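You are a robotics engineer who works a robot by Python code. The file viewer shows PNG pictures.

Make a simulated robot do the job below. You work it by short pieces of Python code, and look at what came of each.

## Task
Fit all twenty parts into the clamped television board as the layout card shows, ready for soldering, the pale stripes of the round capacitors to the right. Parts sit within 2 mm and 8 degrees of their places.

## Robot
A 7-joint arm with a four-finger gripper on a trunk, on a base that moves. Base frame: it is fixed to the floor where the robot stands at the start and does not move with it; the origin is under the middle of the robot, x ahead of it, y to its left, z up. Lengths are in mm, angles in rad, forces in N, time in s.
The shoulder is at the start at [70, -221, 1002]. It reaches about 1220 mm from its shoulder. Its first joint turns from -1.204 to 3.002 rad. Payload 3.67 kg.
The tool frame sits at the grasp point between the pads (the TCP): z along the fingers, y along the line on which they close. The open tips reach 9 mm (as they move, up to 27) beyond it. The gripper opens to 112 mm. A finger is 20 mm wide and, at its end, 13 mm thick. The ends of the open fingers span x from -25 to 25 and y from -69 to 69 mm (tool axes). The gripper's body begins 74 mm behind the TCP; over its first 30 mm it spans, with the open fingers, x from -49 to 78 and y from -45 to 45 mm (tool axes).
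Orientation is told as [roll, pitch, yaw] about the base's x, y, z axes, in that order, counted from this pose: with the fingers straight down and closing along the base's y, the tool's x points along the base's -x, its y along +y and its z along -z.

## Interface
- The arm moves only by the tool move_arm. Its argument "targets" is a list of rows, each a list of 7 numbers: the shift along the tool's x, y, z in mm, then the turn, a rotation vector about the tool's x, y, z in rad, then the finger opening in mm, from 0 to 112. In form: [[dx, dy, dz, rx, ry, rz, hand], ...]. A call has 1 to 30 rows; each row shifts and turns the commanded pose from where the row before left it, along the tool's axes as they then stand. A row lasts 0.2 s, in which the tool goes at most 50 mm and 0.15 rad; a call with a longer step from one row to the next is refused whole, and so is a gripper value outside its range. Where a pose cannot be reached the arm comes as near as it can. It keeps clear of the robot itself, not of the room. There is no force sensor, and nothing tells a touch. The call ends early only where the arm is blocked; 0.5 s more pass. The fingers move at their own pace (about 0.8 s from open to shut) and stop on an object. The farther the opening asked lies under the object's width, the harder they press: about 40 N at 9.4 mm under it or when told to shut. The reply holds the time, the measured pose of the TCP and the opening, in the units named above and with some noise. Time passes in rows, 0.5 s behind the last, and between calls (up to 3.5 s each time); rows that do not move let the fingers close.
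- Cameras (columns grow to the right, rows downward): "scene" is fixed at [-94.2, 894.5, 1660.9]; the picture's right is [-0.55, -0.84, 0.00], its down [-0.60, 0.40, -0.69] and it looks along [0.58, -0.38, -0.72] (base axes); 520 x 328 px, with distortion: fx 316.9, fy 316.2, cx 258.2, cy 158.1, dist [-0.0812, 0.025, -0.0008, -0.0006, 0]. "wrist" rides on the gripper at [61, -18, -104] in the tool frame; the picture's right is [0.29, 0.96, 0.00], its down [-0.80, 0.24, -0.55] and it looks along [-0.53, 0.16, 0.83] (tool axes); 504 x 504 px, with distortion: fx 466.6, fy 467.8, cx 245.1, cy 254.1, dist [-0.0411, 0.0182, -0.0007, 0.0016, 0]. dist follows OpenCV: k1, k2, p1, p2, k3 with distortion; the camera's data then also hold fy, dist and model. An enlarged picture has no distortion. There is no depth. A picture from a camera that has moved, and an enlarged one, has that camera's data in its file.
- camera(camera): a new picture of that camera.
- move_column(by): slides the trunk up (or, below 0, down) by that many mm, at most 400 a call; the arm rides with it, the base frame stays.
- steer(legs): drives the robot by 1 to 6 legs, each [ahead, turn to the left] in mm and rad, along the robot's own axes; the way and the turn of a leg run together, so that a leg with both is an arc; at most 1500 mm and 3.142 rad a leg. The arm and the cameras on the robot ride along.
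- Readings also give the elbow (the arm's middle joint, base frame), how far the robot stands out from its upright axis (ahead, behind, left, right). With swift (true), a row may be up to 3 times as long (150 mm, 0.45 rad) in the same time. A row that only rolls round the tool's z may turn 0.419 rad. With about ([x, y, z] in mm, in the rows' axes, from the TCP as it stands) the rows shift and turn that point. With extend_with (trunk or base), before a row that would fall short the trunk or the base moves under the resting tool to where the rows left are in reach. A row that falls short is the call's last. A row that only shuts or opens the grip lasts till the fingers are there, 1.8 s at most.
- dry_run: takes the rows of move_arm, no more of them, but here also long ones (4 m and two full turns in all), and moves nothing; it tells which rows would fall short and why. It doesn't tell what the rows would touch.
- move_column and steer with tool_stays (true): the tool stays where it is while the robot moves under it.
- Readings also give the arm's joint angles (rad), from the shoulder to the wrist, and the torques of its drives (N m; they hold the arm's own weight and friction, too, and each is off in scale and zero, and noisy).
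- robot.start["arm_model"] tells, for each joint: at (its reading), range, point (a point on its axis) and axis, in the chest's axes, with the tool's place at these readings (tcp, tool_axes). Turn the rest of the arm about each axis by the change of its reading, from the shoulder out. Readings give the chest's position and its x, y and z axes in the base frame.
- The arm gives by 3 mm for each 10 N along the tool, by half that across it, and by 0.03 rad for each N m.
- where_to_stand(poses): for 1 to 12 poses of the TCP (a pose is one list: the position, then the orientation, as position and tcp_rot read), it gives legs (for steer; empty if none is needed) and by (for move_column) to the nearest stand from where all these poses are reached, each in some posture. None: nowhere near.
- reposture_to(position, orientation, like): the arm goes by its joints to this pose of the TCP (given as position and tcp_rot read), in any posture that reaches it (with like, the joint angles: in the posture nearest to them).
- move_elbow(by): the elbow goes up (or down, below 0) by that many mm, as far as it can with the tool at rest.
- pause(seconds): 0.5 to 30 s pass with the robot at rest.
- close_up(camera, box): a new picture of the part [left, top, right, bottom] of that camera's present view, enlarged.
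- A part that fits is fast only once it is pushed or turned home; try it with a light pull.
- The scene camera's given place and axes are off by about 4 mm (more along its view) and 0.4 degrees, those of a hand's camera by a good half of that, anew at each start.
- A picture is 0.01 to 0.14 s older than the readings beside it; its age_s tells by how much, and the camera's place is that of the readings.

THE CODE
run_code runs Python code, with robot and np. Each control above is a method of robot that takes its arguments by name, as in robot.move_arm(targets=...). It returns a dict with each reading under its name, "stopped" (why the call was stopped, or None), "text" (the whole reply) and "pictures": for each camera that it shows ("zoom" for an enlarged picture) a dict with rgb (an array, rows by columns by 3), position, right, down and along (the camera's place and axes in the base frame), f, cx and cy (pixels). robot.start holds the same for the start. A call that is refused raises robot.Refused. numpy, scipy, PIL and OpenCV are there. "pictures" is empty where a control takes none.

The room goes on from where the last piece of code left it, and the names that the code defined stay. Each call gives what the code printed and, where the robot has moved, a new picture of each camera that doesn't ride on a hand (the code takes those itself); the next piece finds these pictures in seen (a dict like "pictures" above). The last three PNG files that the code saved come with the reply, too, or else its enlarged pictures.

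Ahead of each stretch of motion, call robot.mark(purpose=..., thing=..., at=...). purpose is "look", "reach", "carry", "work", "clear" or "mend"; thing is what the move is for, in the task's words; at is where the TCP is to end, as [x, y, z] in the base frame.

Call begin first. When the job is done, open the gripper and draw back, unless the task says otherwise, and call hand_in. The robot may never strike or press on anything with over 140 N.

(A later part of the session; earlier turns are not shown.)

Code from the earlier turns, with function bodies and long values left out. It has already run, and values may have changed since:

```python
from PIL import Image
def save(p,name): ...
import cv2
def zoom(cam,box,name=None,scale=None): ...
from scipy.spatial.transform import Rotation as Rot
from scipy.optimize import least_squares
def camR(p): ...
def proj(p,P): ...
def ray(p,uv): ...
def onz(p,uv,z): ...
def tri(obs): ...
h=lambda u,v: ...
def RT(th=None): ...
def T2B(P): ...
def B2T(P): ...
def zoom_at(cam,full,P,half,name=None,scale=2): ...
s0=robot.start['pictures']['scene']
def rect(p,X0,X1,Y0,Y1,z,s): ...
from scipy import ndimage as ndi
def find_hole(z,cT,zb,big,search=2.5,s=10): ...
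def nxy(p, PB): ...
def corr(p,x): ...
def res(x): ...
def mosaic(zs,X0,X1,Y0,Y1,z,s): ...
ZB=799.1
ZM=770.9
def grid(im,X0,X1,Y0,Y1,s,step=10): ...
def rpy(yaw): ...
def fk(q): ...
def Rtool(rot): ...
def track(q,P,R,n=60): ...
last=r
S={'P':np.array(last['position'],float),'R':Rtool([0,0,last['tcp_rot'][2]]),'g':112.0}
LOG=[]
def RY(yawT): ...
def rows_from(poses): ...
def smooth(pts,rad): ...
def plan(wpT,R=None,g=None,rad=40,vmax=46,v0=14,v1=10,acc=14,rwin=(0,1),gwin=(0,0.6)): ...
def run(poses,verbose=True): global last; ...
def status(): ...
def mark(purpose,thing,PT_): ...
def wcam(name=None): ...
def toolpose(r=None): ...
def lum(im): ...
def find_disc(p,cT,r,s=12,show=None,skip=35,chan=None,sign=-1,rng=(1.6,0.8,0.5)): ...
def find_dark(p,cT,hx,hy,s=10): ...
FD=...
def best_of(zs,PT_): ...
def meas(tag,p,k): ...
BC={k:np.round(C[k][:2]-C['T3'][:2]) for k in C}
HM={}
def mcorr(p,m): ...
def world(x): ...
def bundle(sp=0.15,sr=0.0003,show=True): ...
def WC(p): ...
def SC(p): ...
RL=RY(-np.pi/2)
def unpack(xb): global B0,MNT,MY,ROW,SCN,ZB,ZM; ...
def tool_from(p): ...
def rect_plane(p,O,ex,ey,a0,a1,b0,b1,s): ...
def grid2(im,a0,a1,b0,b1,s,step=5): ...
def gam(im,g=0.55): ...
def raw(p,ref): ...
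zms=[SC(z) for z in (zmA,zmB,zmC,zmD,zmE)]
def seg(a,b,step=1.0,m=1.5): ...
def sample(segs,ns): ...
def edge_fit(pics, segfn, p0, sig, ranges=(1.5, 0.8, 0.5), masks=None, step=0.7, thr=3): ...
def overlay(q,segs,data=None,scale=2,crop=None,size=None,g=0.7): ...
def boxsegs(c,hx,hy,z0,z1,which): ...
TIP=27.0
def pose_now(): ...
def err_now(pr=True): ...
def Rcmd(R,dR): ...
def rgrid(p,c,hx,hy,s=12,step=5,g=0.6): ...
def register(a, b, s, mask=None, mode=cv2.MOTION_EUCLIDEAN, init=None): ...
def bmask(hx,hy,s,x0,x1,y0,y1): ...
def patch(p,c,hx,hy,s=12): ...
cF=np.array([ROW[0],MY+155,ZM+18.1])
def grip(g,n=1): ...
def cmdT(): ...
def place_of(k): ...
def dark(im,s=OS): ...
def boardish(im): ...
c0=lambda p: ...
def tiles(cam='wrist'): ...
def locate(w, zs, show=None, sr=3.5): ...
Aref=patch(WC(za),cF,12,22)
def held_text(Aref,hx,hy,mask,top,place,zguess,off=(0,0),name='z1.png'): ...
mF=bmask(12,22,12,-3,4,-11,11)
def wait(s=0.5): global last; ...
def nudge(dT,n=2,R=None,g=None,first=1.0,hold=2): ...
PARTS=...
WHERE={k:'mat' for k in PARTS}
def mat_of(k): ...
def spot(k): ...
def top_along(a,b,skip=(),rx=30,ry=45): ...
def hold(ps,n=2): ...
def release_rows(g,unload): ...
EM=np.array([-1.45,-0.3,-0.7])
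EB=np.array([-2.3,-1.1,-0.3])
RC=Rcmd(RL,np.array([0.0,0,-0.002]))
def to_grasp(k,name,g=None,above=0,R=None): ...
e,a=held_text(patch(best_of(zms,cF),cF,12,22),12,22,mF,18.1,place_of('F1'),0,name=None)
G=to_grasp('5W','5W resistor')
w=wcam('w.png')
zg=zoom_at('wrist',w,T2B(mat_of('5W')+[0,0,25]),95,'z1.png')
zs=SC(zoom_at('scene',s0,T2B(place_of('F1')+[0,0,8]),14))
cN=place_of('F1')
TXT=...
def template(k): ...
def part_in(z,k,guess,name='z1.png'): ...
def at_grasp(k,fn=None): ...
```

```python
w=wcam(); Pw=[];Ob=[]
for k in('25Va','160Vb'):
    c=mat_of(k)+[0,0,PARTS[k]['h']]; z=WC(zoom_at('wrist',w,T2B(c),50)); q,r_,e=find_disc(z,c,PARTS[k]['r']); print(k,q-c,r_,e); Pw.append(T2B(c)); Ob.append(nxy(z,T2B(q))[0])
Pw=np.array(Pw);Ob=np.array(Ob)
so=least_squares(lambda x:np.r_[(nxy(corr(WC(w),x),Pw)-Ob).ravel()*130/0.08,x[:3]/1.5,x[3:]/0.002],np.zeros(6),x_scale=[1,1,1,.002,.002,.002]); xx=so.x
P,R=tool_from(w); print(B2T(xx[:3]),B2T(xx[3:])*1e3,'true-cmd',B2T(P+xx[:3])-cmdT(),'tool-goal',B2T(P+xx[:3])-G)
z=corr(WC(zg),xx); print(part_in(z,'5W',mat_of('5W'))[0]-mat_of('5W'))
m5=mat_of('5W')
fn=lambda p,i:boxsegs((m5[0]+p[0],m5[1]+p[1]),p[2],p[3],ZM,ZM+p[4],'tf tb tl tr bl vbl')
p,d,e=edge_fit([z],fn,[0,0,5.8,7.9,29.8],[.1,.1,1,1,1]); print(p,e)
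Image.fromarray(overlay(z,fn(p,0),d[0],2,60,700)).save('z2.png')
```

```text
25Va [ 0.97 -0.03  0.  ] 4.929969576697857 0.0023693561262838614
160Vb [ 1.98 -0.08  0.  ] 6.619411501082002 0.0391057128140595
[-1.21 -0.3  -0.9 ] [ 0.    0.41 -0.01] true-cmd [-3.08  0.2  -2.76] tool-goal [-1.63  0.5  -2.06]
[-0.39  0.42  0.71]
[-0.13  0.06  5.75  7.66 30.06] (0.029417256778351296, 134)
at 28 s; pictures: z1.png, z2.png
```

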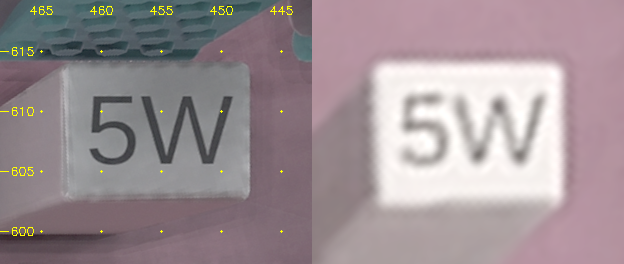

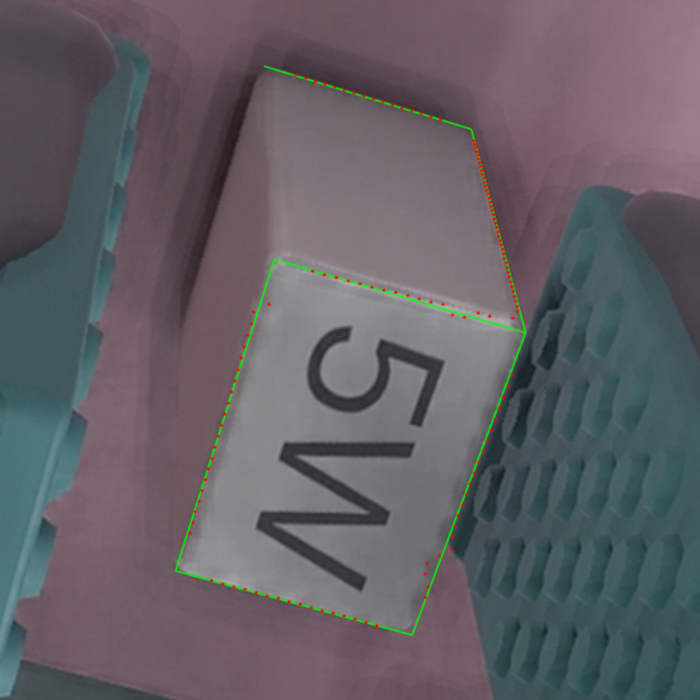

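```python
TPL={}
def set_template(k,z):
    hx,hy,mb=TXT[k]; TPL[k]=patch(z,mat_of(k)+[0,0,PARTS[k]['h']],hx,hy)
def part_in(z,k,guess,name='z1.png'):
    p=PARTS[k]; top=p['h']; c=np.array(guess,float)+[0,0,top]; cam=B2T(z['position'])
    hx,hy,mb=TXT[k]; A=TPL[k] if k in TPL else template(k); mask=bmask(hx,hy,12,*mb)
    for it in range(3):
        B=patch(z,c,hx,hy); d,a,s,q=register(A,B if k in TPL else cv2.GaussianBlur(B,(0,0),3.0),12,mask); c=cam+(c+np.r_[d,0]-cam)/(1+s)
    if name: Image.fromarray(np.hstack([rgrid(z,c,hx,hy),gam(A,.6)])).save(name)
    return c-[0,0,top],a,q
set_template('5W',z)
wait(0.5); eg=at_grasp('5W')
```

```text
t 28.8 cmd [610.17 439.89 812.99] meas-cmd [-2.02  0.41 -1.29] rot mrad [ 5.   0.  -2.1] grip 21.4 tq [44.0, 1.08, 15.35, -1.54, 0.17, -0.68, 0.07]
  tool-goal [-1.53  0.19 -1.34] true-cmd [-2.98 -0.11 -2.04] stated err [0.7  0.23 1.32] yaw -2.1 q 0.998
at 29 s; pictures: scene, z1.png
```

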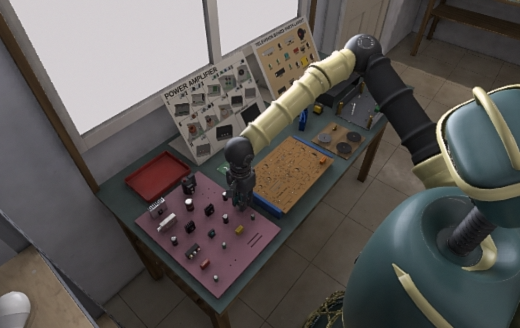

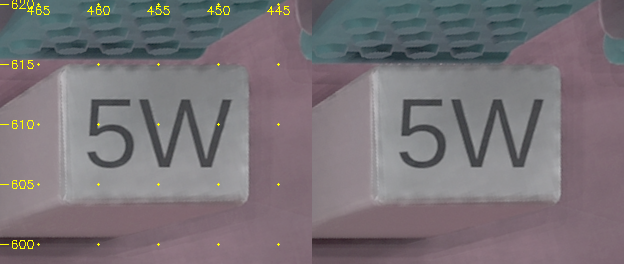

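```python
HOVER=8.5
def take(k,name,eg,squeeze=5.5,width=None,fix=True):
    p=PARTS[k]; mark('reach',name,mat_of(k)+[0,-p['dy'],p['tip']+TIP]); g=(p['w'] if width is None else width)-squeeze
    ps=[]; P=S['P'].copy()
    if fix and abs(eg[0])>0.6: P=P+T2B([-0.8*eg[0],0,0]); ps=[(P,S['R'],S['g'])]
    run(ps+[(P,S['R'],g)]); p['off']=np.array([0,-p['dy']+eg[1],p['tip']+TIP+eg[2]])
def carry(k,name,R=None,hover=None,rwin=(.2,.75)):
    p=PARTS[k]; hover=HOVER if hover is None else hover; D=place_of(p['k'])+p['off']+[0,0,hover]-EB; c=cmdT()
    z=top_along(c,D,skip=(k,),rx=p['w']/2+22,ry=45)+6+14+p['off'][2]
    mark('carry',name,place_of(p['k'])+p['off'])
    run(hold(plan([[c[0],c[1],z],[D[0],D[1],z],D],RCB if R is None else R,rad=[16,12],v0=7,v1=4,acc=12,rwin=rwin),3))
def held(k,zg,fn=None,name='z1.png'):
    p=PARTS[k]; w=wcam(); ts=tiles(); xx=locate(w,ts); pl=place_of(p['k'])
    z=corr(WC(zoom_at('wrist',w,T2B(pl+[0,0,zg+p['h']*0.8]),p.get('half',95))),xx); global ZH,WH; ZH=z; WH=(w,xx)
    c,a,q=(fn or part_in)(z,k,pl+[0,0,zg],name); P,R=tool_from(w); tru=B2T(P+xx[:3])
    tl=RT().T@Rot.from_matrix(Rot.from_rotvec(xx[3:]).as_matrix()@R@p.get('R',RL).T).as_rotvec()
    print('  part-place',c-pl,'yaw mrad',round(a*1e3,1),'q',round(q,3),'| in hand',tru-c-p['off'],'true-cmd',tru-cmdT(),'tilt',(tl*1e3).round(1))
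    return c-pl,a
RCB=Rcmd(RL,np.array([0.003,0,-0.002]))
take('5W','5W resistor',eg); carry('5W','5W resistor'); e,a=held('5W',HOVER)
save(WH[0],'w.png'); zs=zoom_at('scene',s0,T2B(place_of('R1')+[0,0,15]),16,'z2.png')
```

```text
t 29.6 cmd [611.39 439.89 812.99] meas-cmd [-1.33  0.15 -0.19] rot mrad [ 5.   0.  -2.1] grip 12.0 tq [43.5, 0.88, 16.1, -1.29, 0.09, -0.78, 0.16]
t 32.5 cmd [499.67 203.99 848.13] meas-cmd [-0.99  0.23  1.07] rot mrad [ 1.  -0.  -2.1] grip 12.0 tq [32.25, -10.08, 13.71, -1.0, 0.16, -0.65, 0.14]
  located n 92 med 0.021 corr [-0.22 -0.16  0.75] [ 0.7 -1.3 -0.9] sd [0.06 0.07 0.08] [0.4 0.5 0.2]
  part-place [-0.03  2.02  8.06] yaw mrad 0.5 q 0.961 | in hand [-0.13 -0.48  0.7 ] true-cmd [-2.47  0.44 -0.04] tilt [-1.6 -1.1 -0. ]
at 33 s; pictures: scene, z1.png, w.png, z2.png
```

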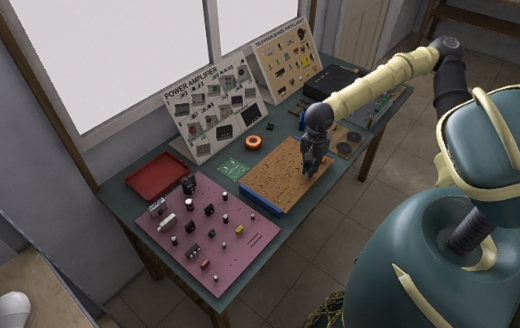

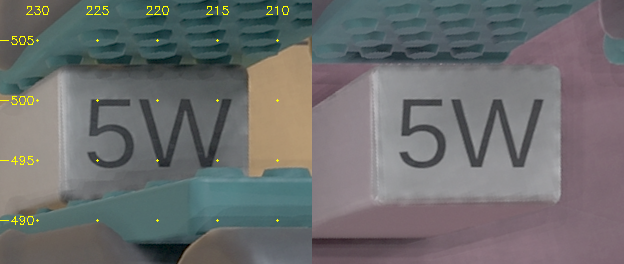

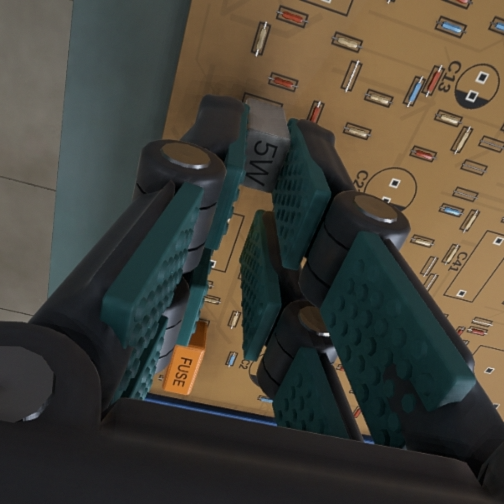

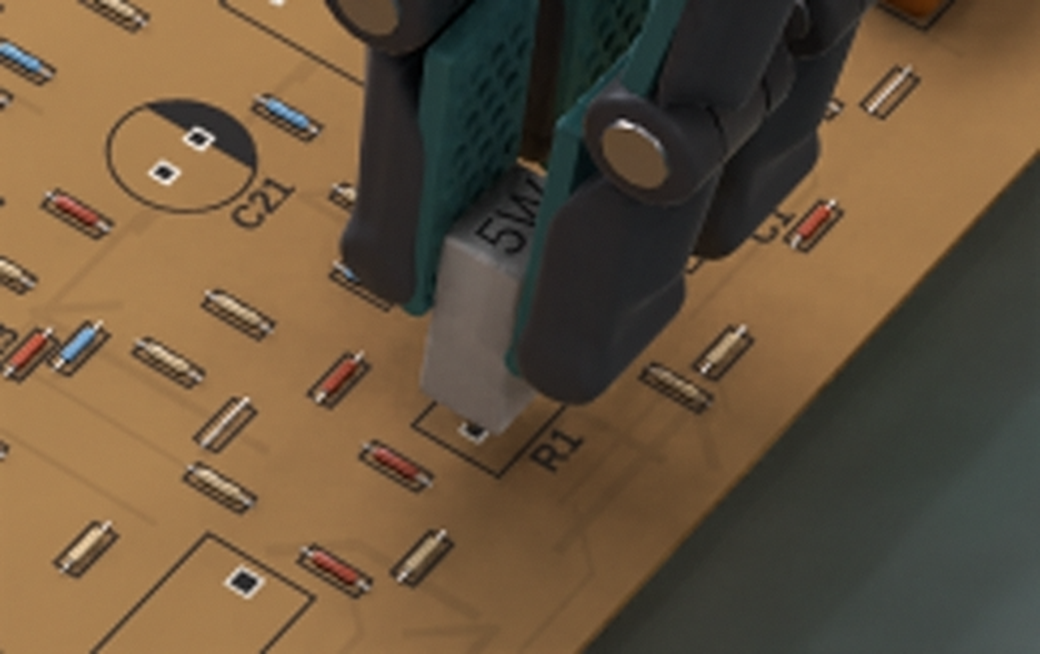

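```python
nudge([-e[0],-e[1],7.0-e[2]],2,hold=3); e,a=held('5W',7)
c=place_of('R1')+e
zs=SC(zoom_at('scene',s0,T2B(c+[0,0,10]),14))
Image.fromarray(np.hstack([overlay(ZH,boxsegs(c,5.75,7.7,c[2],c[2]+30,'tf tb tl tr bl vbl'),None,2,60,500),overlay(zs,boxsegs(c,5.75,7.7,c[2],c[2]+30,'tl bl vbl bf'),None,2,60,500)])).save('z2.png')
```

```text
t 33.6 cmd [499.7  201.97 847.06] meas-cmd [0.43 0.14 0.44] rot mrad [ 1.  -0.  -2.1] grip 12.0 tq [31.01, -10.02, 13.78, -0.87, 0.07, -0.68, 0.12]
  located n 90 med 0.019 corr [ 0.6   0.53 -0.65] [ 2.1 -1.6 -0.2] sd [0.06 0.07 0.08] [0.4 0.4 0.2]
  part-place [ 0.12 -1.43  7.26] yaw mrad -1.4 q 0.961 | in hand [-0.21 -0.65  0.75] true-cmd [-2.42 -1.16  0.27] tilt [-1.2 -0.8 -0.1]
at 34 s; pictures: scene, z1.png, z2.png
```

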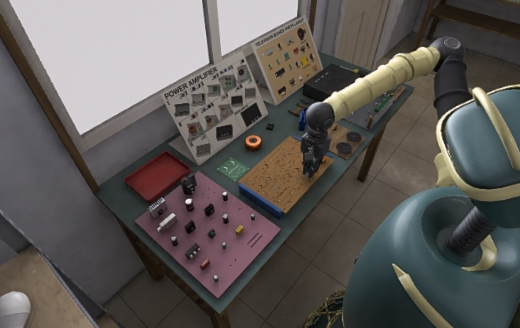

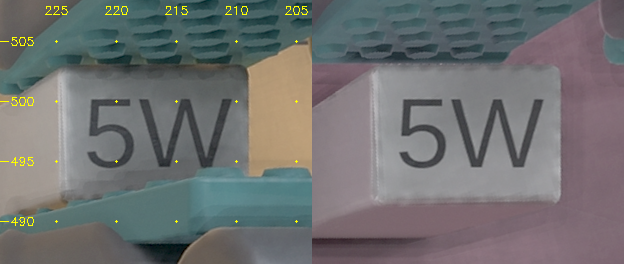

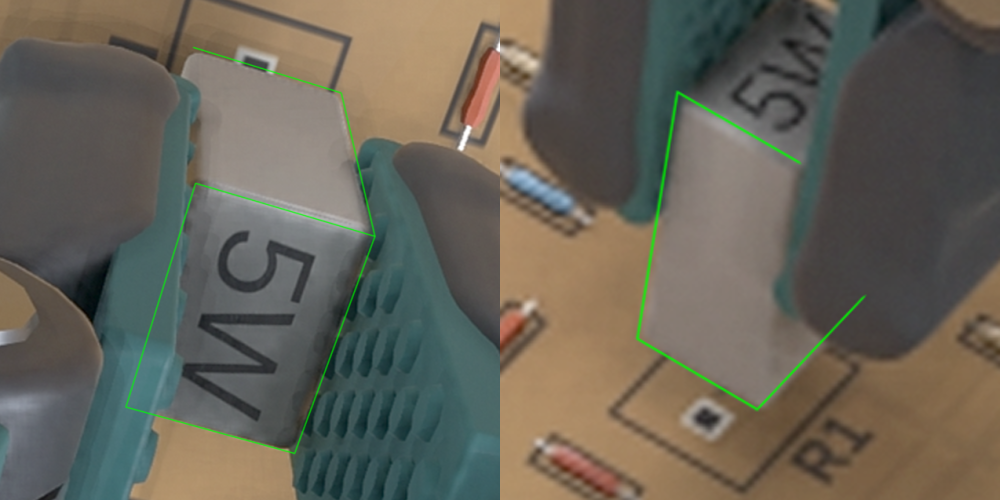

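```python
nudge([-0.6*e[0],-0.6*e[1],-0.6],3,hold=3); e,a=held('5W',6.7); print(last['joint angles'])
for L in LOG[-4:]: print(L[3]['time_s'],L[3]['joint angles'],L[3]['chest position'])
```

```text
t 34.9 cmd [499.63 202.83 846.46] meas-cmd [-1.09 -0.45  1.04] rot mrad [ 1.  -2.  -2.1] grip 12.0 tq [31.05, -9.61, 13.32, 0.12, 0.42, -0.7, 0.05]
  located n 90 med 0.018 corr [-0.88  0.    0.68] [ 1.4 -0.9  1.6] sd [0.06 0.07 0.08] [0.4 0.4 0.2]
  part-place [-0.07 -1.04  6.25] yaw mrad -0.3 q 0.963 | in hand [-0.31 -0.61  0.71] true-cmd [-2.64 -1.59 -0.17] tilt [-1.4 -3.3 -0.7]
[2.152, 0.939, 1.086, 2.361, 1.806, 1.342, -0.36]
29.6 [1.998, 0.372, 1.173, 1.995, 1.857, 1.204, -0.182] [-118.0, 413.8, 1002.8]
32.5 [2.152, 0.932, 1.091, 2.358, 1.813, 1.342, -0.356] [-118.8, 414.7, 1001.8]
33.6 [2.154, 0.939, 1.087, 2.358, 1.81, 1.344, -0.363] [-118.7, 414.7, 1001.8]
34.9 [2.152, 0.939, 1.086, 2.361, 1.806, 1.342, -0.36] [-118.7, 414.7, 1001.9]
at 35 s; pictures: scene, z1.png
```

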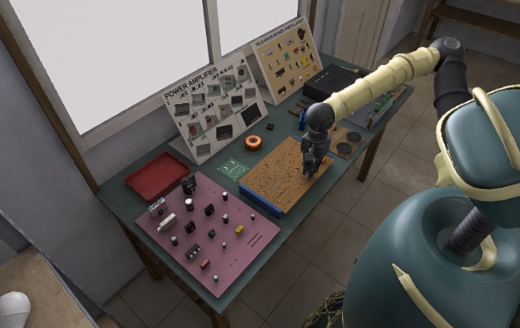

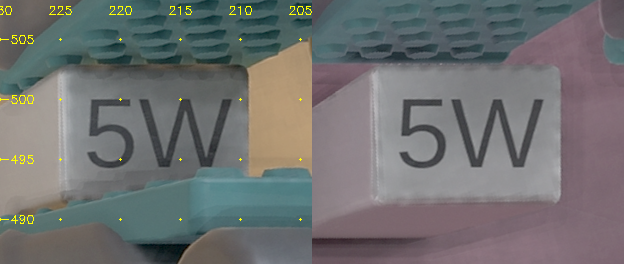

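```python
nudge([0.05,0.85,0],2,hold=3); e,a=held('5W',6.3); print(last['joint angles'])
```

```text
t 36.0 cmd [499.68 203.68 846.46] meas-cmd [-1.41 -0.48  0.54] rot mrad [-1.  -2.  -2.1] grip 12.0 tq [31.37, -9.34, 13.56, 0.25, 0.56, -0.76, 0.08]
  located n 88 med 0.018 corr [-0.46  0.   -0.2 ] [ 1.6 -1.  -0.3] sd [0.06 0.07 0.08] [0.4 0.5 0.2]
  part-place [-0.11  0.08  6.18] yaw mrad 0.0 q 0.964 | in hand [-0.19 -0.62  0.67] true-cmd [-2.61 -1.32 -0.29] tilt [-2.1 -3.6 -0.8]
[2.152, 0.935, 1.086, 2.361, 1.806, 1.34, -0.356]
at 36 s; pictures: scene, z1.png
```

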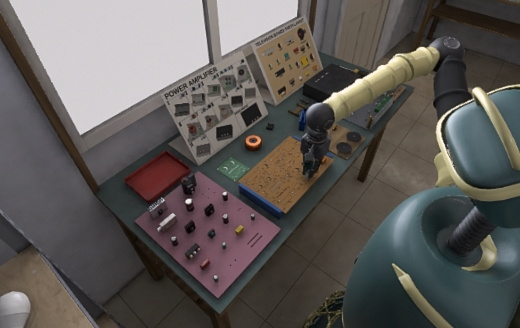

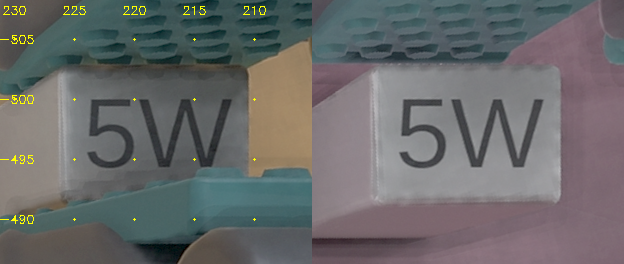

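```python
nudge([0,0,-5.5],4,hold=1); e,a=held('5W',3)
if e[2]<4.0:
    nudge([0,0,-4.7],3,hold=1); e,a=held('5W',0.5)
```

```text
t 37.1 cmd [499.68 203.68 840.96] meas-cmd [-0.7  -0.18  2.14] rot mrad [ 1.  -3.  -3.1] grip 12.0 tq [28.98, -10.19, 12.05, 0.93, 0.47, -0.64, 0.1]
  located n 85 med 0.019 corr [-0.84 -1.33 -0.06] [-0.7 -1.7  0.5] sd [0.06 0.06 0.08] [0.4 0.5 0.2]
  part-place [-0.1   0.29  2.28] yaw mrad -2.3 q 0.975 | in hand [-0.32 -0.39  0.56] true-cmd [-2.74 -0.89  1.21] tilt [-0.4 -4.3 -0.9]
t 38.0 cmd [499.68 203.68 836.26] meas-cmd [-0.67 -1.12  5.04] rot mrad [ 3.  -1.  -3.1] grip 12.0 tq [26.66, -9.73, 10.22, 0.19, 0.08, -0.54, 0.04]
  located n 82 med 0.021 corr [-0.56  0.09 -0.6 ] [ 0.7 -0.8  0. ] sd [0.06 0.06 0.08] [0.4 0.5 0.2]
  part-place [-0.03  0.09  0.14] yaw mrad -1.0 q 0.979 | in hand [-0.18 -0.53  0.68] true-cmd [-2.52 -1.23  3.88] tilt [ 2.3 -3.4  0.2]
at 38 s; pictures: scene, z1.png
```

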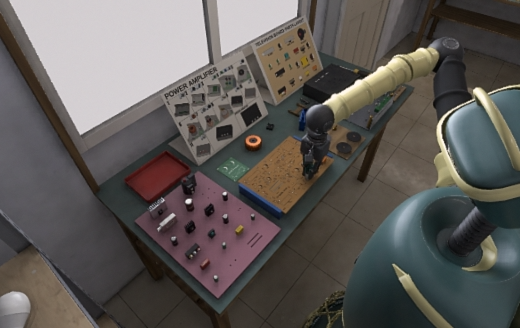

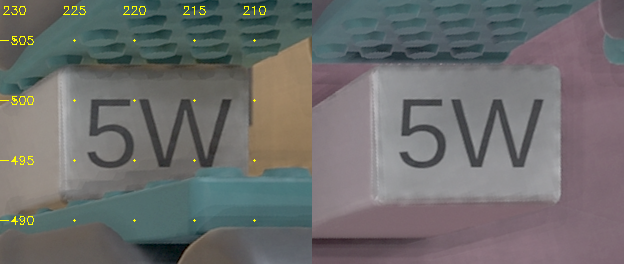

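```python
EM=np.array([-2.2,-0.2,-1.3]); EB=np.array([-2.45,-0.7,-0.2]); RCB=Rcmd(RL,np.array([0.002,-0.002,-0.002]))
def to_grasp(k,name,g=None,above=0,R=None,rwin=(.2,.75)):
    p=PARTS[k]; G=mat_of(k)+p.get('goff',np.array([0,-p['dy'],0]))+[0,0,p['tip']+TIP]; c=cmdT(); g=p['w']+9 if g is None else g
    z=max(top_along(c,G),G[2]-TIP+above)+TIP+16; D=G-EM+[0,0,above]
    mark('reach',name,G)
    run(hold(plan([[c[0],c[1],z],[D[0],D[1],z],D],RC if R is None else R,g,rad=16,v0=10,v1=4,acc=13,rwin=rwin,gwin=(.3,.6)),3))
    return G
def let_go(k,name,g=None,unload=4.0):
    mark('clear',name,cmdT()+[0,0,40]); run(release_rows(PARTS[k]['w']+8 if g is None else g,unload),False); WHERE[k]='board'
def look_placed(k,name='z3.png',half=14):
    p=PARTS[k]; c=place_of(p['k']); zs=SC(zoom_at('scene',s0,T2B(c+[0,0,p['h']/2]),half))
    if 'r' in p: sg=circ(c+[0,0,p['h']],p['r'])
    else: sg=boxsegs(c,p['w']/2,p['ly']/2,c[2],c[2]+p['h'],'tf tb tl tr bf bl')
    Image.fromarray(overlay(zs,sg,None,1.5,g=0.8)).save(name)
def circ(c,r,n=24,a0=0,a1=360):
    A=np.radians(np.linspace(a0,a1,n+1)); P=np.array(c,float)+r*np.c_[np.cos(A),np.sin(A),0*A]; return list(zip(P[:-1],P[1:]))
let_go('5W','5W resistor'); G=to_grasp('275V','275V capacitor'); eg=at_grasp('275V'); wcam('w.png'); look_placed('5W')
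```

```text
t 42.2 cmd [550.81 520.19 806.09] meas-cmd [-1.05 -0.42  1.81] rot mrad [-1.  -0.  -3.1] grip 20.1 tq [42.27, 4.0, 15.2, -1.43, 0.08, -0.72, 0.15]
  tool-goal [-0.06 -0.35  1.41] true-cmd [-2.26 -0.55  0.11] stated err [0.87 1.39 1.56] yaw -1.4 q 0.972
at 42 s; pictures: scene, z1.png, w.png, z3.png
```

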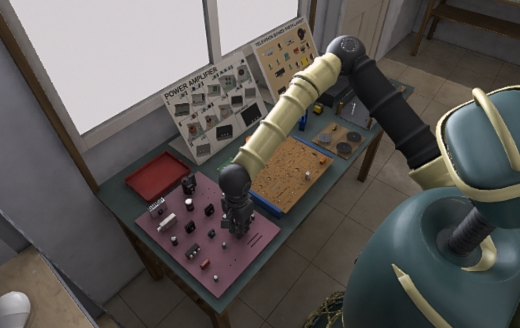

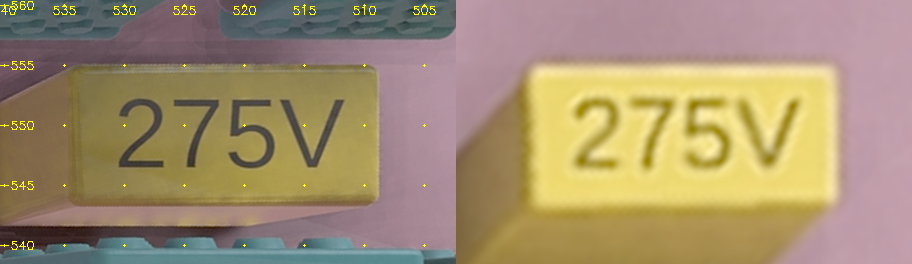

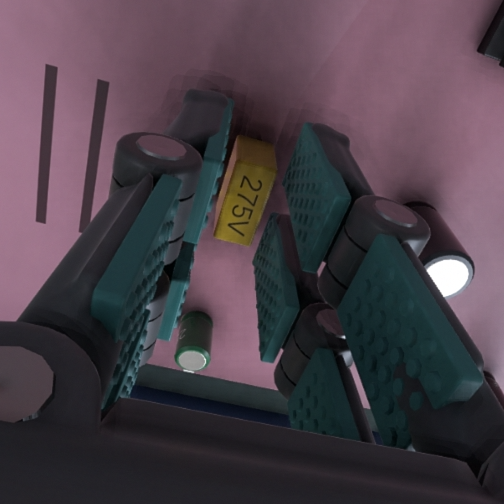

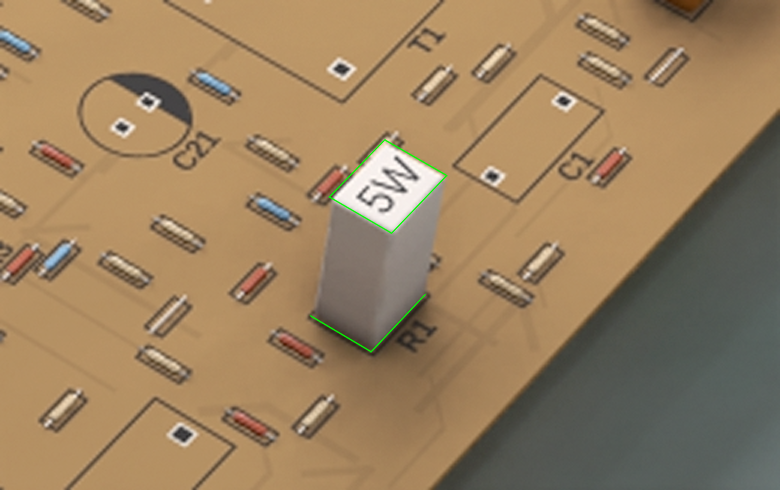

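```python
def mat_locate(w,feats,part=None):
    Pw=[];Ob=[];Sg=[]
    for k in feats:
        if k in PARTS:
            c=mat_of(k)+[0,0,PARTS[k]['h']]; z=WC(zoom_at('wrist',w,T2B(c),50)); q,r_,e=find_disc(z,c,PARTS[k]['r'])
            if e>0.08: print('  skip',k,e); continue
        else:
            c=np.array({'s1':[ROW[0]-7.5,MY+55,ZM],'s2':[ROW[0]+7.5,MY+55,ZM],'m1':[ROW[4]-14,MY+5,ZM],'m2':[ROW[4]-14,MY+35,ZM],'m3':[ROW[4]+14,MY+5,ZM],'m4':[ROW[4]+14,MY+35,ZM]}[k])
            z=WC(zoom_at('wrist',w,T2B(c),110 if k[0]=='s' else 50)); q=find_dark(z,c,*FD[k][3:])
        Pw.append(T2B(c)); Ob.append(nxy(z,T2B(q))[0]); Sg.append(0.08)
    if part is not None:
        k,c=part; top=np.array([0,0,PARTS[k]['h']]); Pw.append(T2B(mat_of(k)+top)); Ob.append(nxy(WC(w),T2B(c+top))[0]); Sg.append(0.08)
    Pw=np.array(Pw);Ob=np.array(Ob); Sg=np.array(Sg)[:,None]
    so=least_squares(lambda x:np.r_[((nxy(corr(WC(w),x),Pw)-Ob)*140/Sg).ravel(),x[:3]/1.5,x[3:]/0.002],np.zeros(6),x_scale=[1,1,1,.002,.002,.002],loss='soft_l1'); xx=so.x
    P,R=tool_from(w); print('  mat corr',B2T(xx[:3]),B2T(xx[3:])*1e3,'true-cmd',B2T(P+xx[:3])-cmdT(),'res',(so.fun[:-6]*0.08).round(2)); return xx
def grasp_view(k,feats,fn=None):
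    w=wcam(); z0=zoom_at('wrist',w,T2B(mat_of(k)+[0,0,PARTS[k]['h']]),PARTS[k].get('half',95)); c,a,q=(fn or part_in)(WC(z0),k,mat_of(k))
    xx=mat_locate(w,feats,(k,c)); z=corr(WC(z0),xx); print('  part after corr',(fn or part_in)(z,k,mat_of(k))[0]-mat_of(k))
    if k in TXT: set_template(k,z)
    eg=B2T(tool_from(w)[0]+xx[:3])-(mat_of(k)+[0,-PARTS[k]['dy'],PARTS[k]['tip']+TIP]); print('  tool-goal',eg); return eg,z
eg,zg=grasp_view('275V',['25Va','s1'])
take('275V','275V capacitor',eg); carry('275V','275V capacitor'); e,a=held('275V',HOVER)
```

```text
mat corr [-0.87 -1.31 -1.27] [0.44 0.65 0.84] true-cmd [-2.27 -0.47  0.41] res [ 0.03 -0.02 -0.01  0.01 -0.01  0.01]
  part after corr [-0.03  0.14  0.24]
  tool-goal [-0.07 -0.27  1.71]
t 42.8 cmd [550.81 520.19 806.09] meas-cmd [-0.82 -0.7   1.71] rot mrad [-1.  -0.  -3.1] grip 11.9 tq [41.6, 3.87, 14.77, -1.57, 0.1, -0.71, 0.17]
t 46.3 cmd [499.82 170.53 843.57] meas-cmd [-0.92 -2.41  0.53] rot mrad [ 1.  -2.  -3.1] grip 11.9 tq [30.33, -10.7, 14.3, -0.5, 0.15, -0.77, 0.04]
  located n 60 med 0.017 corr [-0.4   0.13 -0.1 ] [ 1.4 -0.8  1.7] sd [0.12 0.2  0.1 ] [1.3 0.9 0.2]
  part-place [ 0.73 -1.34  8.09] yaw mrad -3.8 q 0.963 | in hand [-0.28 -0.15  0.09] true-cmd [-2.   -2.19 -0.52] tilt [ 0.4  0.  -0.5]
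at 46 s; pictures: scene, z1.png
```

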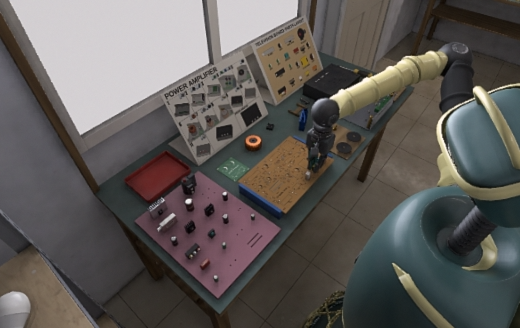

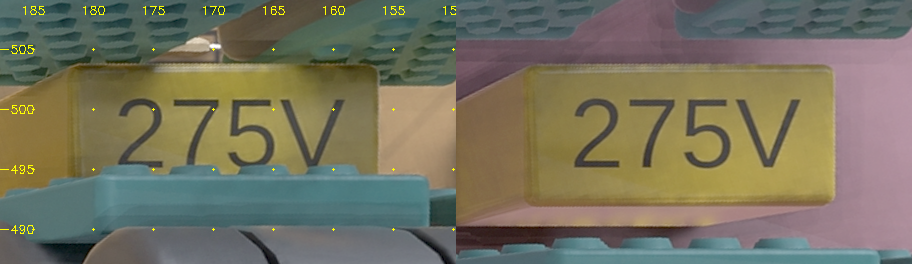

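```python
nudge([-0.3,0.45,6.3-e[2]],3,hold=3); e,a=held('275V',6.3); print(last['joint angles'],LOG[-2][3]['joint angles'])
```

```text
t 47.6 cmd [499.52 170.98 841.78] meas-cmd [-2.16 -1.04  0.12] rot mrad [ 1.  -2.  -3.1] grip 11.9 tq [30.59, -10.62, 14.63, -0.43, 0.34, -0.65, 0.05]
  located n 60 med 0.021 corr [ 0.63  0.98 -0.8 ] [ 2.2 -0.4 -0.2] sd [0.13 0.21 0.1 ] [1.4 0.9 0.2]
  part-place [-0.08 -0.73  6.61] yaw mrad -4.1 q 0.963 | in hand [-0.16 -0.2   0.13] true-cmd [-2.39 -2.07 -0.17] tilt [ 0.5 -0.7 -0.4]
[2.145, 1.014, 1.073, 2.36, 1.782, 1.37, -0.424] [2.147, 1.014, 1.075, 2.356, 1.785, 1.372, -0.428]
at 48 s; pictures: scene, z1.png
```

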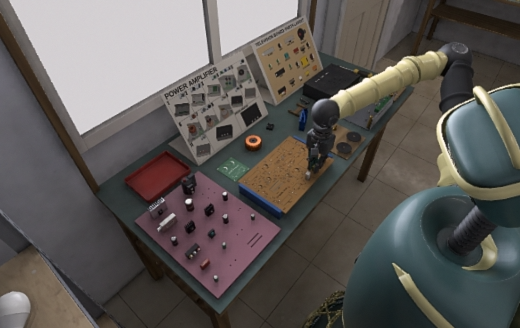

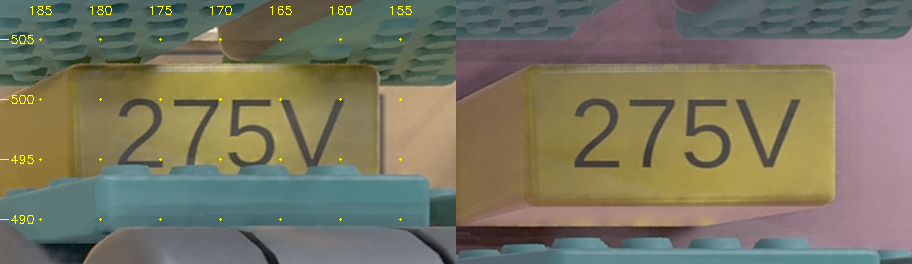

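```python
nudge([0.05,0.6,-3.2],4,first=.25,hold=1); e,a=held('275V',4); print(last['joint angles'])
```

```text
t 48.7 cmd [499.57 171.58 838.58] meas-cmd [-1.79 -1.97  2.32] rot mrad [ 1.  -3.  -3.1] grip 11.9 tq [28.28, -12.06, 12.7, 1.76, 0.73, -0.77, 0.1]
  located n 56 med 0.018 corr [-0.44  0.13 -0.35] [ 0.9 -2.2  1.7] sd [0.13 0.21 0.1 ] [1.4 0.9 0.2]
  part-place [-0.16 -0.25  4.58] yaw mrad -3.4 q 0.963 | in hand [-0.49 -0.12 -0.04] true-cmd [-2.84 -2.12  0.84] tilt [ 0.1 -3.2 -0.5]
[2.143, 1.012, 1.07, 2.361, 1.775, 1.367, -0.421]
at 49 s; pictures: scene, z1.png
```

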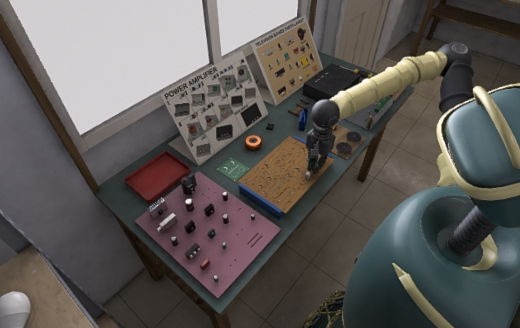

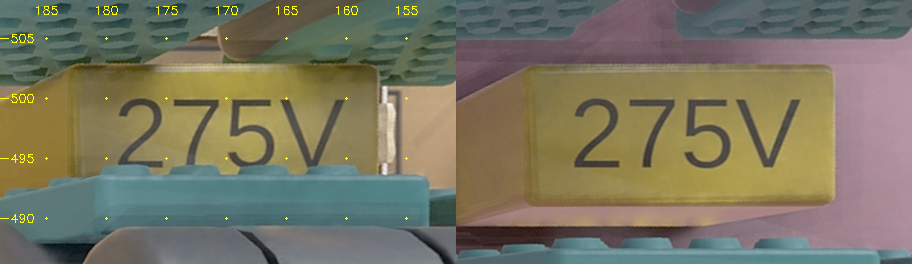

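```python
nudge([0,0,-7.5],5,hold=1); e,a=held('275V',0.3)
```

```text
t 50.1 cmd [499.57 171.58 831.08] meas-cmd [-1.46 -0.51  4.52] rot mrad [ 0.  -3.  -2.1] grip 11.9 tq [25.04, -12.01, 10.8, 1.49, 0.39, -1.95, 0.03]
  located n 49 med 0.02 corr [-0.16 -0.73  0.24] [ 0.6 -1.6 -0. ] sd [0.13 0.23 0.11] [1.6 1.  0.3]
  part-place [-0.07  0.4  -0.17] yaw mrad -3.0 q 0.965 | in hand [-0.29 -0.1  -0.2 ] true-cmd [-2.56 -1.45  3.42] tilt [-2.  -1.9 -0.7]
at 50 s; pictures: scene, z1.png
```

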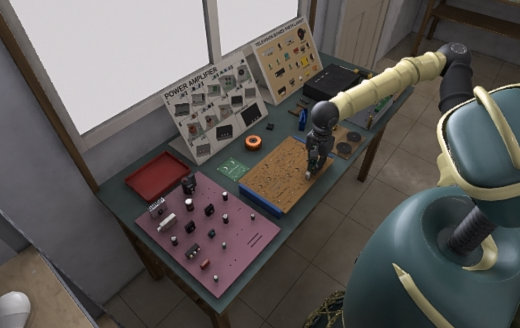

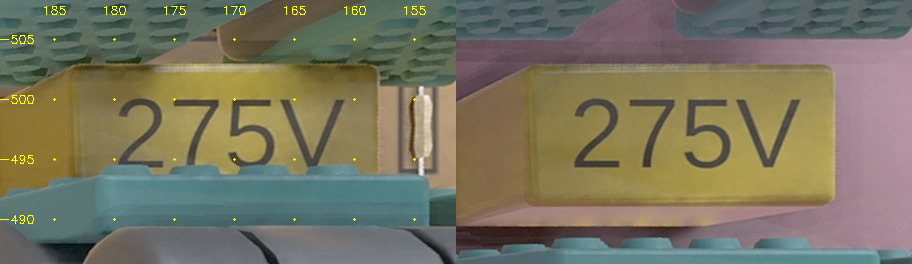

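```python
def tab_angle(z,c,r,s=12):
    R=r+5; im=patch(z,c,R,R,s); g=im.min(2).astype(np.float32); n=g.shape[0]; A=np.radians(np.arange(-45,45.1,.5)); rr=np.arange(r+0.55,r+1.3,0.1)*s
    pr=ndi.map_coordinates(g,[n/2-.5-np.sin(A)[:,None]*rr,n/2-.5+np.cos(A)[:,None]*rr],order=1).mean(1); t=(pr.max()+np.percentile(pr,15))/2
    lab,k=ndi.label(pr>t); i=lab[pr.argmax()]; j=np.nonzero(lab==i)[0]; return (A[j[0]]+A[j[-1]])/2,np.degrees(A[j[-1]]-A[j[0]])
def cap_in(z,k,guess,name='z1.png'):
    p=PARTS[k]; top=p['h']; c=np.array(guess,float)+[0,0,top]; cam=B2T(z['position']); r0=p.get('rref',p['r'])
    for it in range(2):
        q,r_,e=find_disc(z,c,p['r'],rng=(1.2,0.6,0.4)); c=cam+(q-cam)*r0/r_
    a,wd=tab_angle(z,c,r0); b=c-[0,0,top]; Rb=p['w']/2
    fn=lambda x,i:circ(b+[0,x[0],0],Rb,5,60,125)
    x,d,ee=edge_fit([z],fn,[0],[1.5],ranges=(1.2,.6)); print('   disc r',round(r_,3),'res',round(e,3),'tab',np.degrees(a).round(1),wd.round(),'foot dY',x.round(2),ee)
    if name: Image.fromarray(np.hstack([overlay(z,circ(c,r0)+fn([0],0),d[0],2,90,480),cv2.resize(rgrid(z,c,r0+6,r0+6),(480,480))])).save(name)
    p['_r']=r_; p['_foot']=x[0]
    return b,a,e
let_go('275V','275V capacitor'); G=to_grasp('25Va','25V capacitor'); eg=at_grasp('25Va',cap_in); wcam('w.png'); look_placed('275V')
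```

```text
t 54.2 cmd [550.81 439.79 806.09] meas-cmd [-0.58 -0.46  0.91] rot mrad [ 1.  -6.  -3.1] grip 21.1 tq [41.53, 1.46, 15.0, -1.02, 0.23, -0.72, 0.06]
   disc r 4.956 res 0.021 tab 0.0 39.0 foot dY [0.11] (0.018374794427706148, 15)
  tool-goal [ 0.25 -0.26  2.47] true-cmd [-1.95 -0.46  1.17] stated err [ 0.4  -0.44 -0.65] yaw 0.0 q 0.021
at 54 s; pictures: scene, z1.png, w.png, z3.png
```

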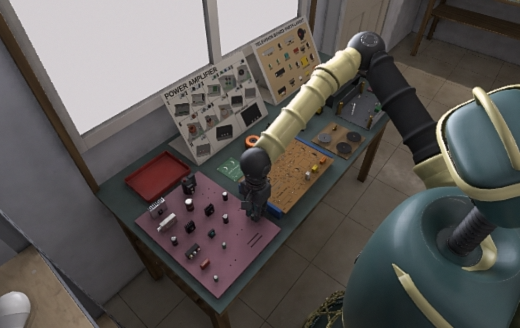

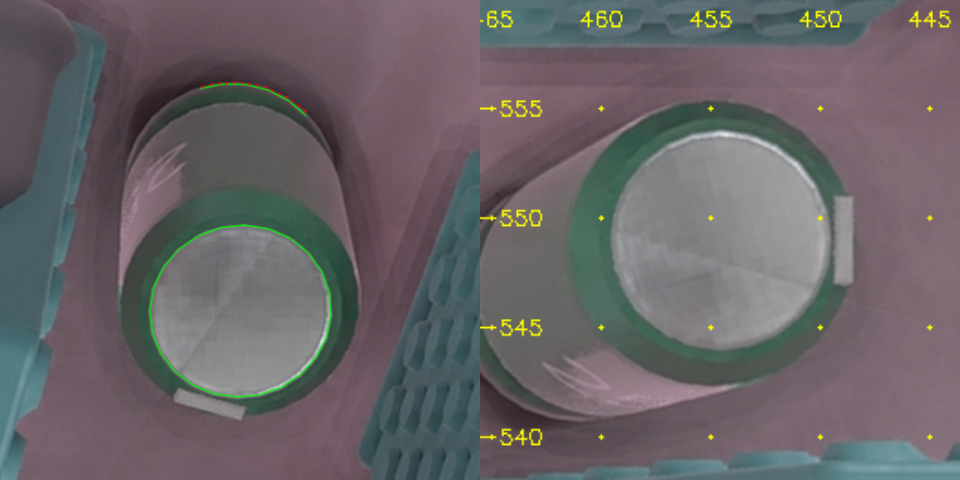

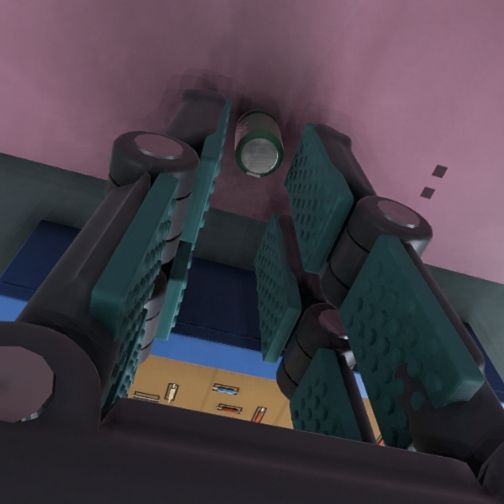

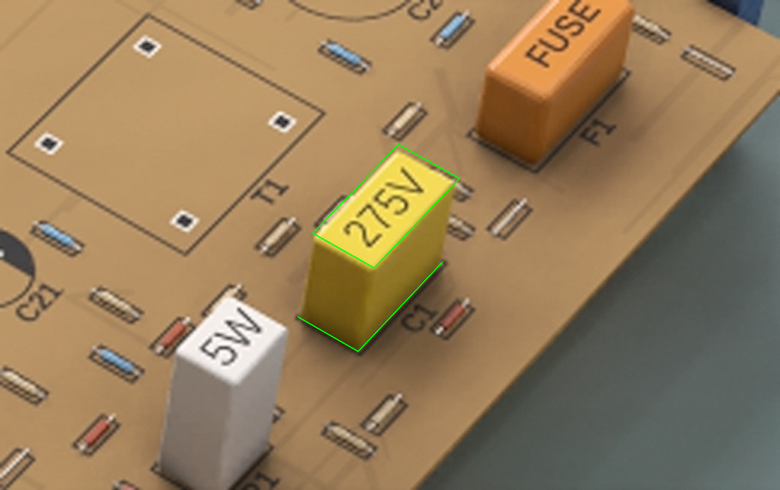

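```python
eg,zg=grasp_view('25Va',['m1','m2'],cap_in)
q,r_,e_=find_disc(zg,mat_of('25Va')+[0,0,21.13],4.96,rng=(1.2,.6,.4)); print(q-mat_of('25Va'),r_)
for k in('25Va','25Vb','25Vc'): PARTS[k]['rref']=r_
cap_in(zg,'25Va',mat_of('25Va'))
EM=np.array([-2.1,-0.4,0.0]); EB=np.array([-2.45,-1.2,-0.2])
take('25Va','25V capacitor',eg,width=13,squeeze=5.5)
w=wcam(); z=zoom_at('wrist',w,T2B(mat_of('25Va')+[0,0,20]),95,'z2.png',1.4)
carry('25Va','25V capacitor'); e,a=held('25Va',HOVER,cap_in)
zs=zoom_at('scene',s0,T2B(place_of('C11')+[0,0,15]),14,'z3.png',1.5)
```

```text
disc r 4.958 res 0.022 tab 0.0 39.0 foot dY [0.11] (0.02407279670462258, 15)
code20:20: RuntimeWarning: invalid value encountered in divide
  w=np.clip(((bg+lo)/2-im)/(0.25*(bg-lo))+.5,0,1); c=ndi.center_of_mass(w)
Traceback (most recent call last):
  File "code52", line 2, in <module>
    eg,zg=grasp_view('25Va',['m1','m2'],cap_in)
          ~~~~~~~~~~^^^^^^^^^^^^^^^^^^^^^^^^^^^
  File "code47", line 19, in grasp_view
    xx=mat_locate(w,feats,(k,c)); z=corr(WC(z0),xx); print('  part after corr',(fn or part_in)(z,k,mat_of(k))[0]-mat_of(k))
  File "code47", line 15, in mat_locate
    so=least_squares(lambda x:np.r_[((nxy(corr(WC(w),x),Pw)-Ob)*140/Sg).ravel(),x[:3]/1.5,x[3:]/0.002],np.zeros(6),x_scale=[1,1,1,.002,.002,.002],loss='soft_l1'); xx=so.x
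ValueError: Residuals are not finite in the initial point.
at 54 s; pictures: z1.png
```

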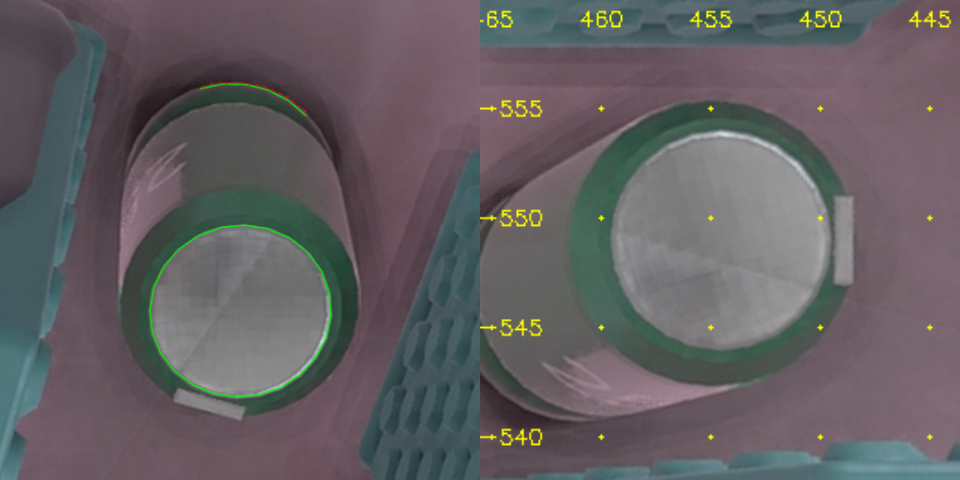

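```python
def find_sq(p,cT,s=12):
    R=5.5; im=lum(patch(p,cT,R,R,s)); bg=np.percentile(im,75); lo=np.percentile(im,2)
    if bg-lo<8: return None
    lab,n=ndi.label(im<(bg+lo)/2); cs=np.array(ndi.center_of_mass(lab>0,lab,range(1,n+1))); ar=ndi.sum(lab>0,lab,range(1,n+1))/s/s
    d=np.linalg.norm(cs-(R*s-.5),axis=1)/s+100*((ar<7)|(ar>19)); i=d.argmin()
    if d[i]>3: return None
    return np.array([cT[0]+R-(cs[i,0]+.5)/s,cT[1]+R-(cs[i,1]+.5)/s,cT[2]])
def mat_locate(w,feats=None,part=None):
    Pw=[];Ob=[];nm=[]; W=WC(w); cand=[]
    for k,p in PARTS.items():
        if part is not None and k==part[0]: continue
        if k=='chip': continue
        if k=='transformer': cand+=[(k,np.array([ROW[4]+a,MY+20+b,ZM]),None) for a in(-14,14) for b in(-15,15)]
        elif WHERE[k]=='board': cand+=[(k,mat_of(k)+np.r_[HM[j]-BC[p['k']],0],None) for j in HM if j.split('_')[0]==p['k']]
        elif 'r' in p: cand.append((k,mat_of(k)+[0,0,p['h']],p['r']))
    for k,c,r in cand:
        uv=proj(W,T2B(c))[0]; cc=camR(W)@(T2B(c)-W['position'])
        if cc[2]<0 or abs(cc[0]/cc[2])>.6 or abs(cc[1]/cc[2])>.6 or not(15<uv[0]<490 and 15<uv[1]<400): continue
        z=WC(zoom_at('wrist',w,T2B(c),50))
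        try:
            if r is None: q=find_sq(z,c)
            else:
                q,r_,e=find_disc(z,c,r); q=q if e<0.06 and abs(r_-r)<0.25 else None
        except Exception: q=None
        if q is None or np.linalg.norm(q-c)>4: continue
        Pw.append(T2B(c)); Ob.append(nxy(z,T2B(q))[0]); nm.append(k)
    for k in (feats or []):
        c=np.array({'s1':[ROW[0]-7.5,MY+55,ZM],'s2':[ROW[0]+7.5,MY+55,ZM]}[k]); z=WC(zoom_at('wrist',w,T2B(c),110)); Pw.append(T2B(c)); Ob.append(nxy(z,T2B(find_dark(z,c,*FD[k][3:])))[0]); nm.append(k)
    if part is not None:
        k,c=part; top=np.array([0,0,PARTS[k]['h']]); Pw.append(T2B(mat_of(k)+top)); Ob.append(nxy(W,T2B(c+top))[0]); nm.append(k)
    Pw=np.array(Pw);Ob=np.array(Ob)
    so=least_squares(lambda x:np.r_[((nxy(corr(W,x),Pw)-Ob)*140/0.08).ravel(),(x[:3]-[0,0,-0.3])/1.0,x[3:]/0.0015],np.zeros(6),x_scale=[1,1,1,.002,.002,.002],loss='soft_l1'); xx=so.x
    P,R=tool_from(w); print('  mat corr',nm,B2T(xx[:3]),B2T(xx[3:])*1e3,'true-cmd',B2T(P+xx[:3])-cmdT(),'res',(so.fun[:-6]*0.08).round(2)); return xx
eg,zg=grasp_view('25Va',[],cap_in)
q,r_,e_=find_disc(zg,mat_of('25Va')+[0,0,21.13],4.96,rng=(1.2,.6,.4)); print(q-mat_of('25Va'),r_)
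assert abs(r_-4.96)<0.1 and abs(eg[0])<1.5
for k in('25Va','25Vb','25Vc'): PARTS[k]['rref']=r_
cap_in(zg,'25Va',mat_of('25Va'))
EM=np.array([-2.1,-0.4,0.0]); EB=np.array([-2.45,-1.2,-0.2])
take('25Va','25V capacitor',eg,width=13,squeeze=5.5)
w=wcam(); z=zoom_at('wrist',w,T2B(mat_of('25Va')+[0,0,20]),95,'z2.png',1.4)
carry('25Va','25V capacitor'); e,a=held('25Va',HOVER,cap_in)
zs=zoom_at('scene',s0,T2B(place_of('C11')+[0,0,15]),14,'z3.png',1.5)
```

```text
disc r 4.964 res 0.022 tab -0.3 40.0 foot dY [0.11] (0.015965536092116966, 15)
  mat corr ['5W', '5W', '25Va'] [-0.15 -0.13 -0.82] [0.25 0.57 0.63] true-cmd [-1.7  -1.03 -0.29] res [ 0.02 -0.05 -0.03  0.    0.    0.03]
   disc r 4.958 res 0.023 tab 0.0 39.0 foot dY [0.11] (0.027086095571084982, 15)
  part after corr [ 0.2  -0.51 -1.44]
  tool-goal [ 0.5  -0.83  1.01]
[-0.02  0.02 21.13] 4.901787872337223
   disc r 4.902 res 0.018 tab 0.3 40.0 foot dY [-0.04] (0.016693202987015193, 15)
t 54.8 cmd [550.81 439.79 806.09] meas-cmd [-0.38 -0.84  0.71] rot mrad [ 1.  -6.  -3.1] grip 13.0 tq [40.75, 1.01, 15.09, -1.13, 0.15, -0.65, 0.1]
t 57.5 cmd [605.82 337.08 842.87] meas-cmd [-0.51  1.33  2.03] rot mrad [-0.  -1.  -3.1] grip 13.0 tq [41.39, -2.21, 15.79, -1.37, 0.06, -0.81, 0.05]
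  located n 75 med 0.024 corr [-0.4  -0.18 -0.6 ] [2.7 0.3 0.4] sd [0.1  0.06 0.05] [0.4 0.5 0.2]
   disc r 4.881 res 0.157 tab 6.5 58.0 foot dY [1.65] (0.06364054959139524, 15)
  part-place [ 2.66 -3.73 -0.09] yaw mrad 113.4 q 0.157 | in hand [-2.33  5.12 10.01] true-cmd [-2.12  0.19  1.22] tilt [-0.5  0.7 -0.2]
at 57 s; pictures: scene, z2.png, z1.png, z3.png
```

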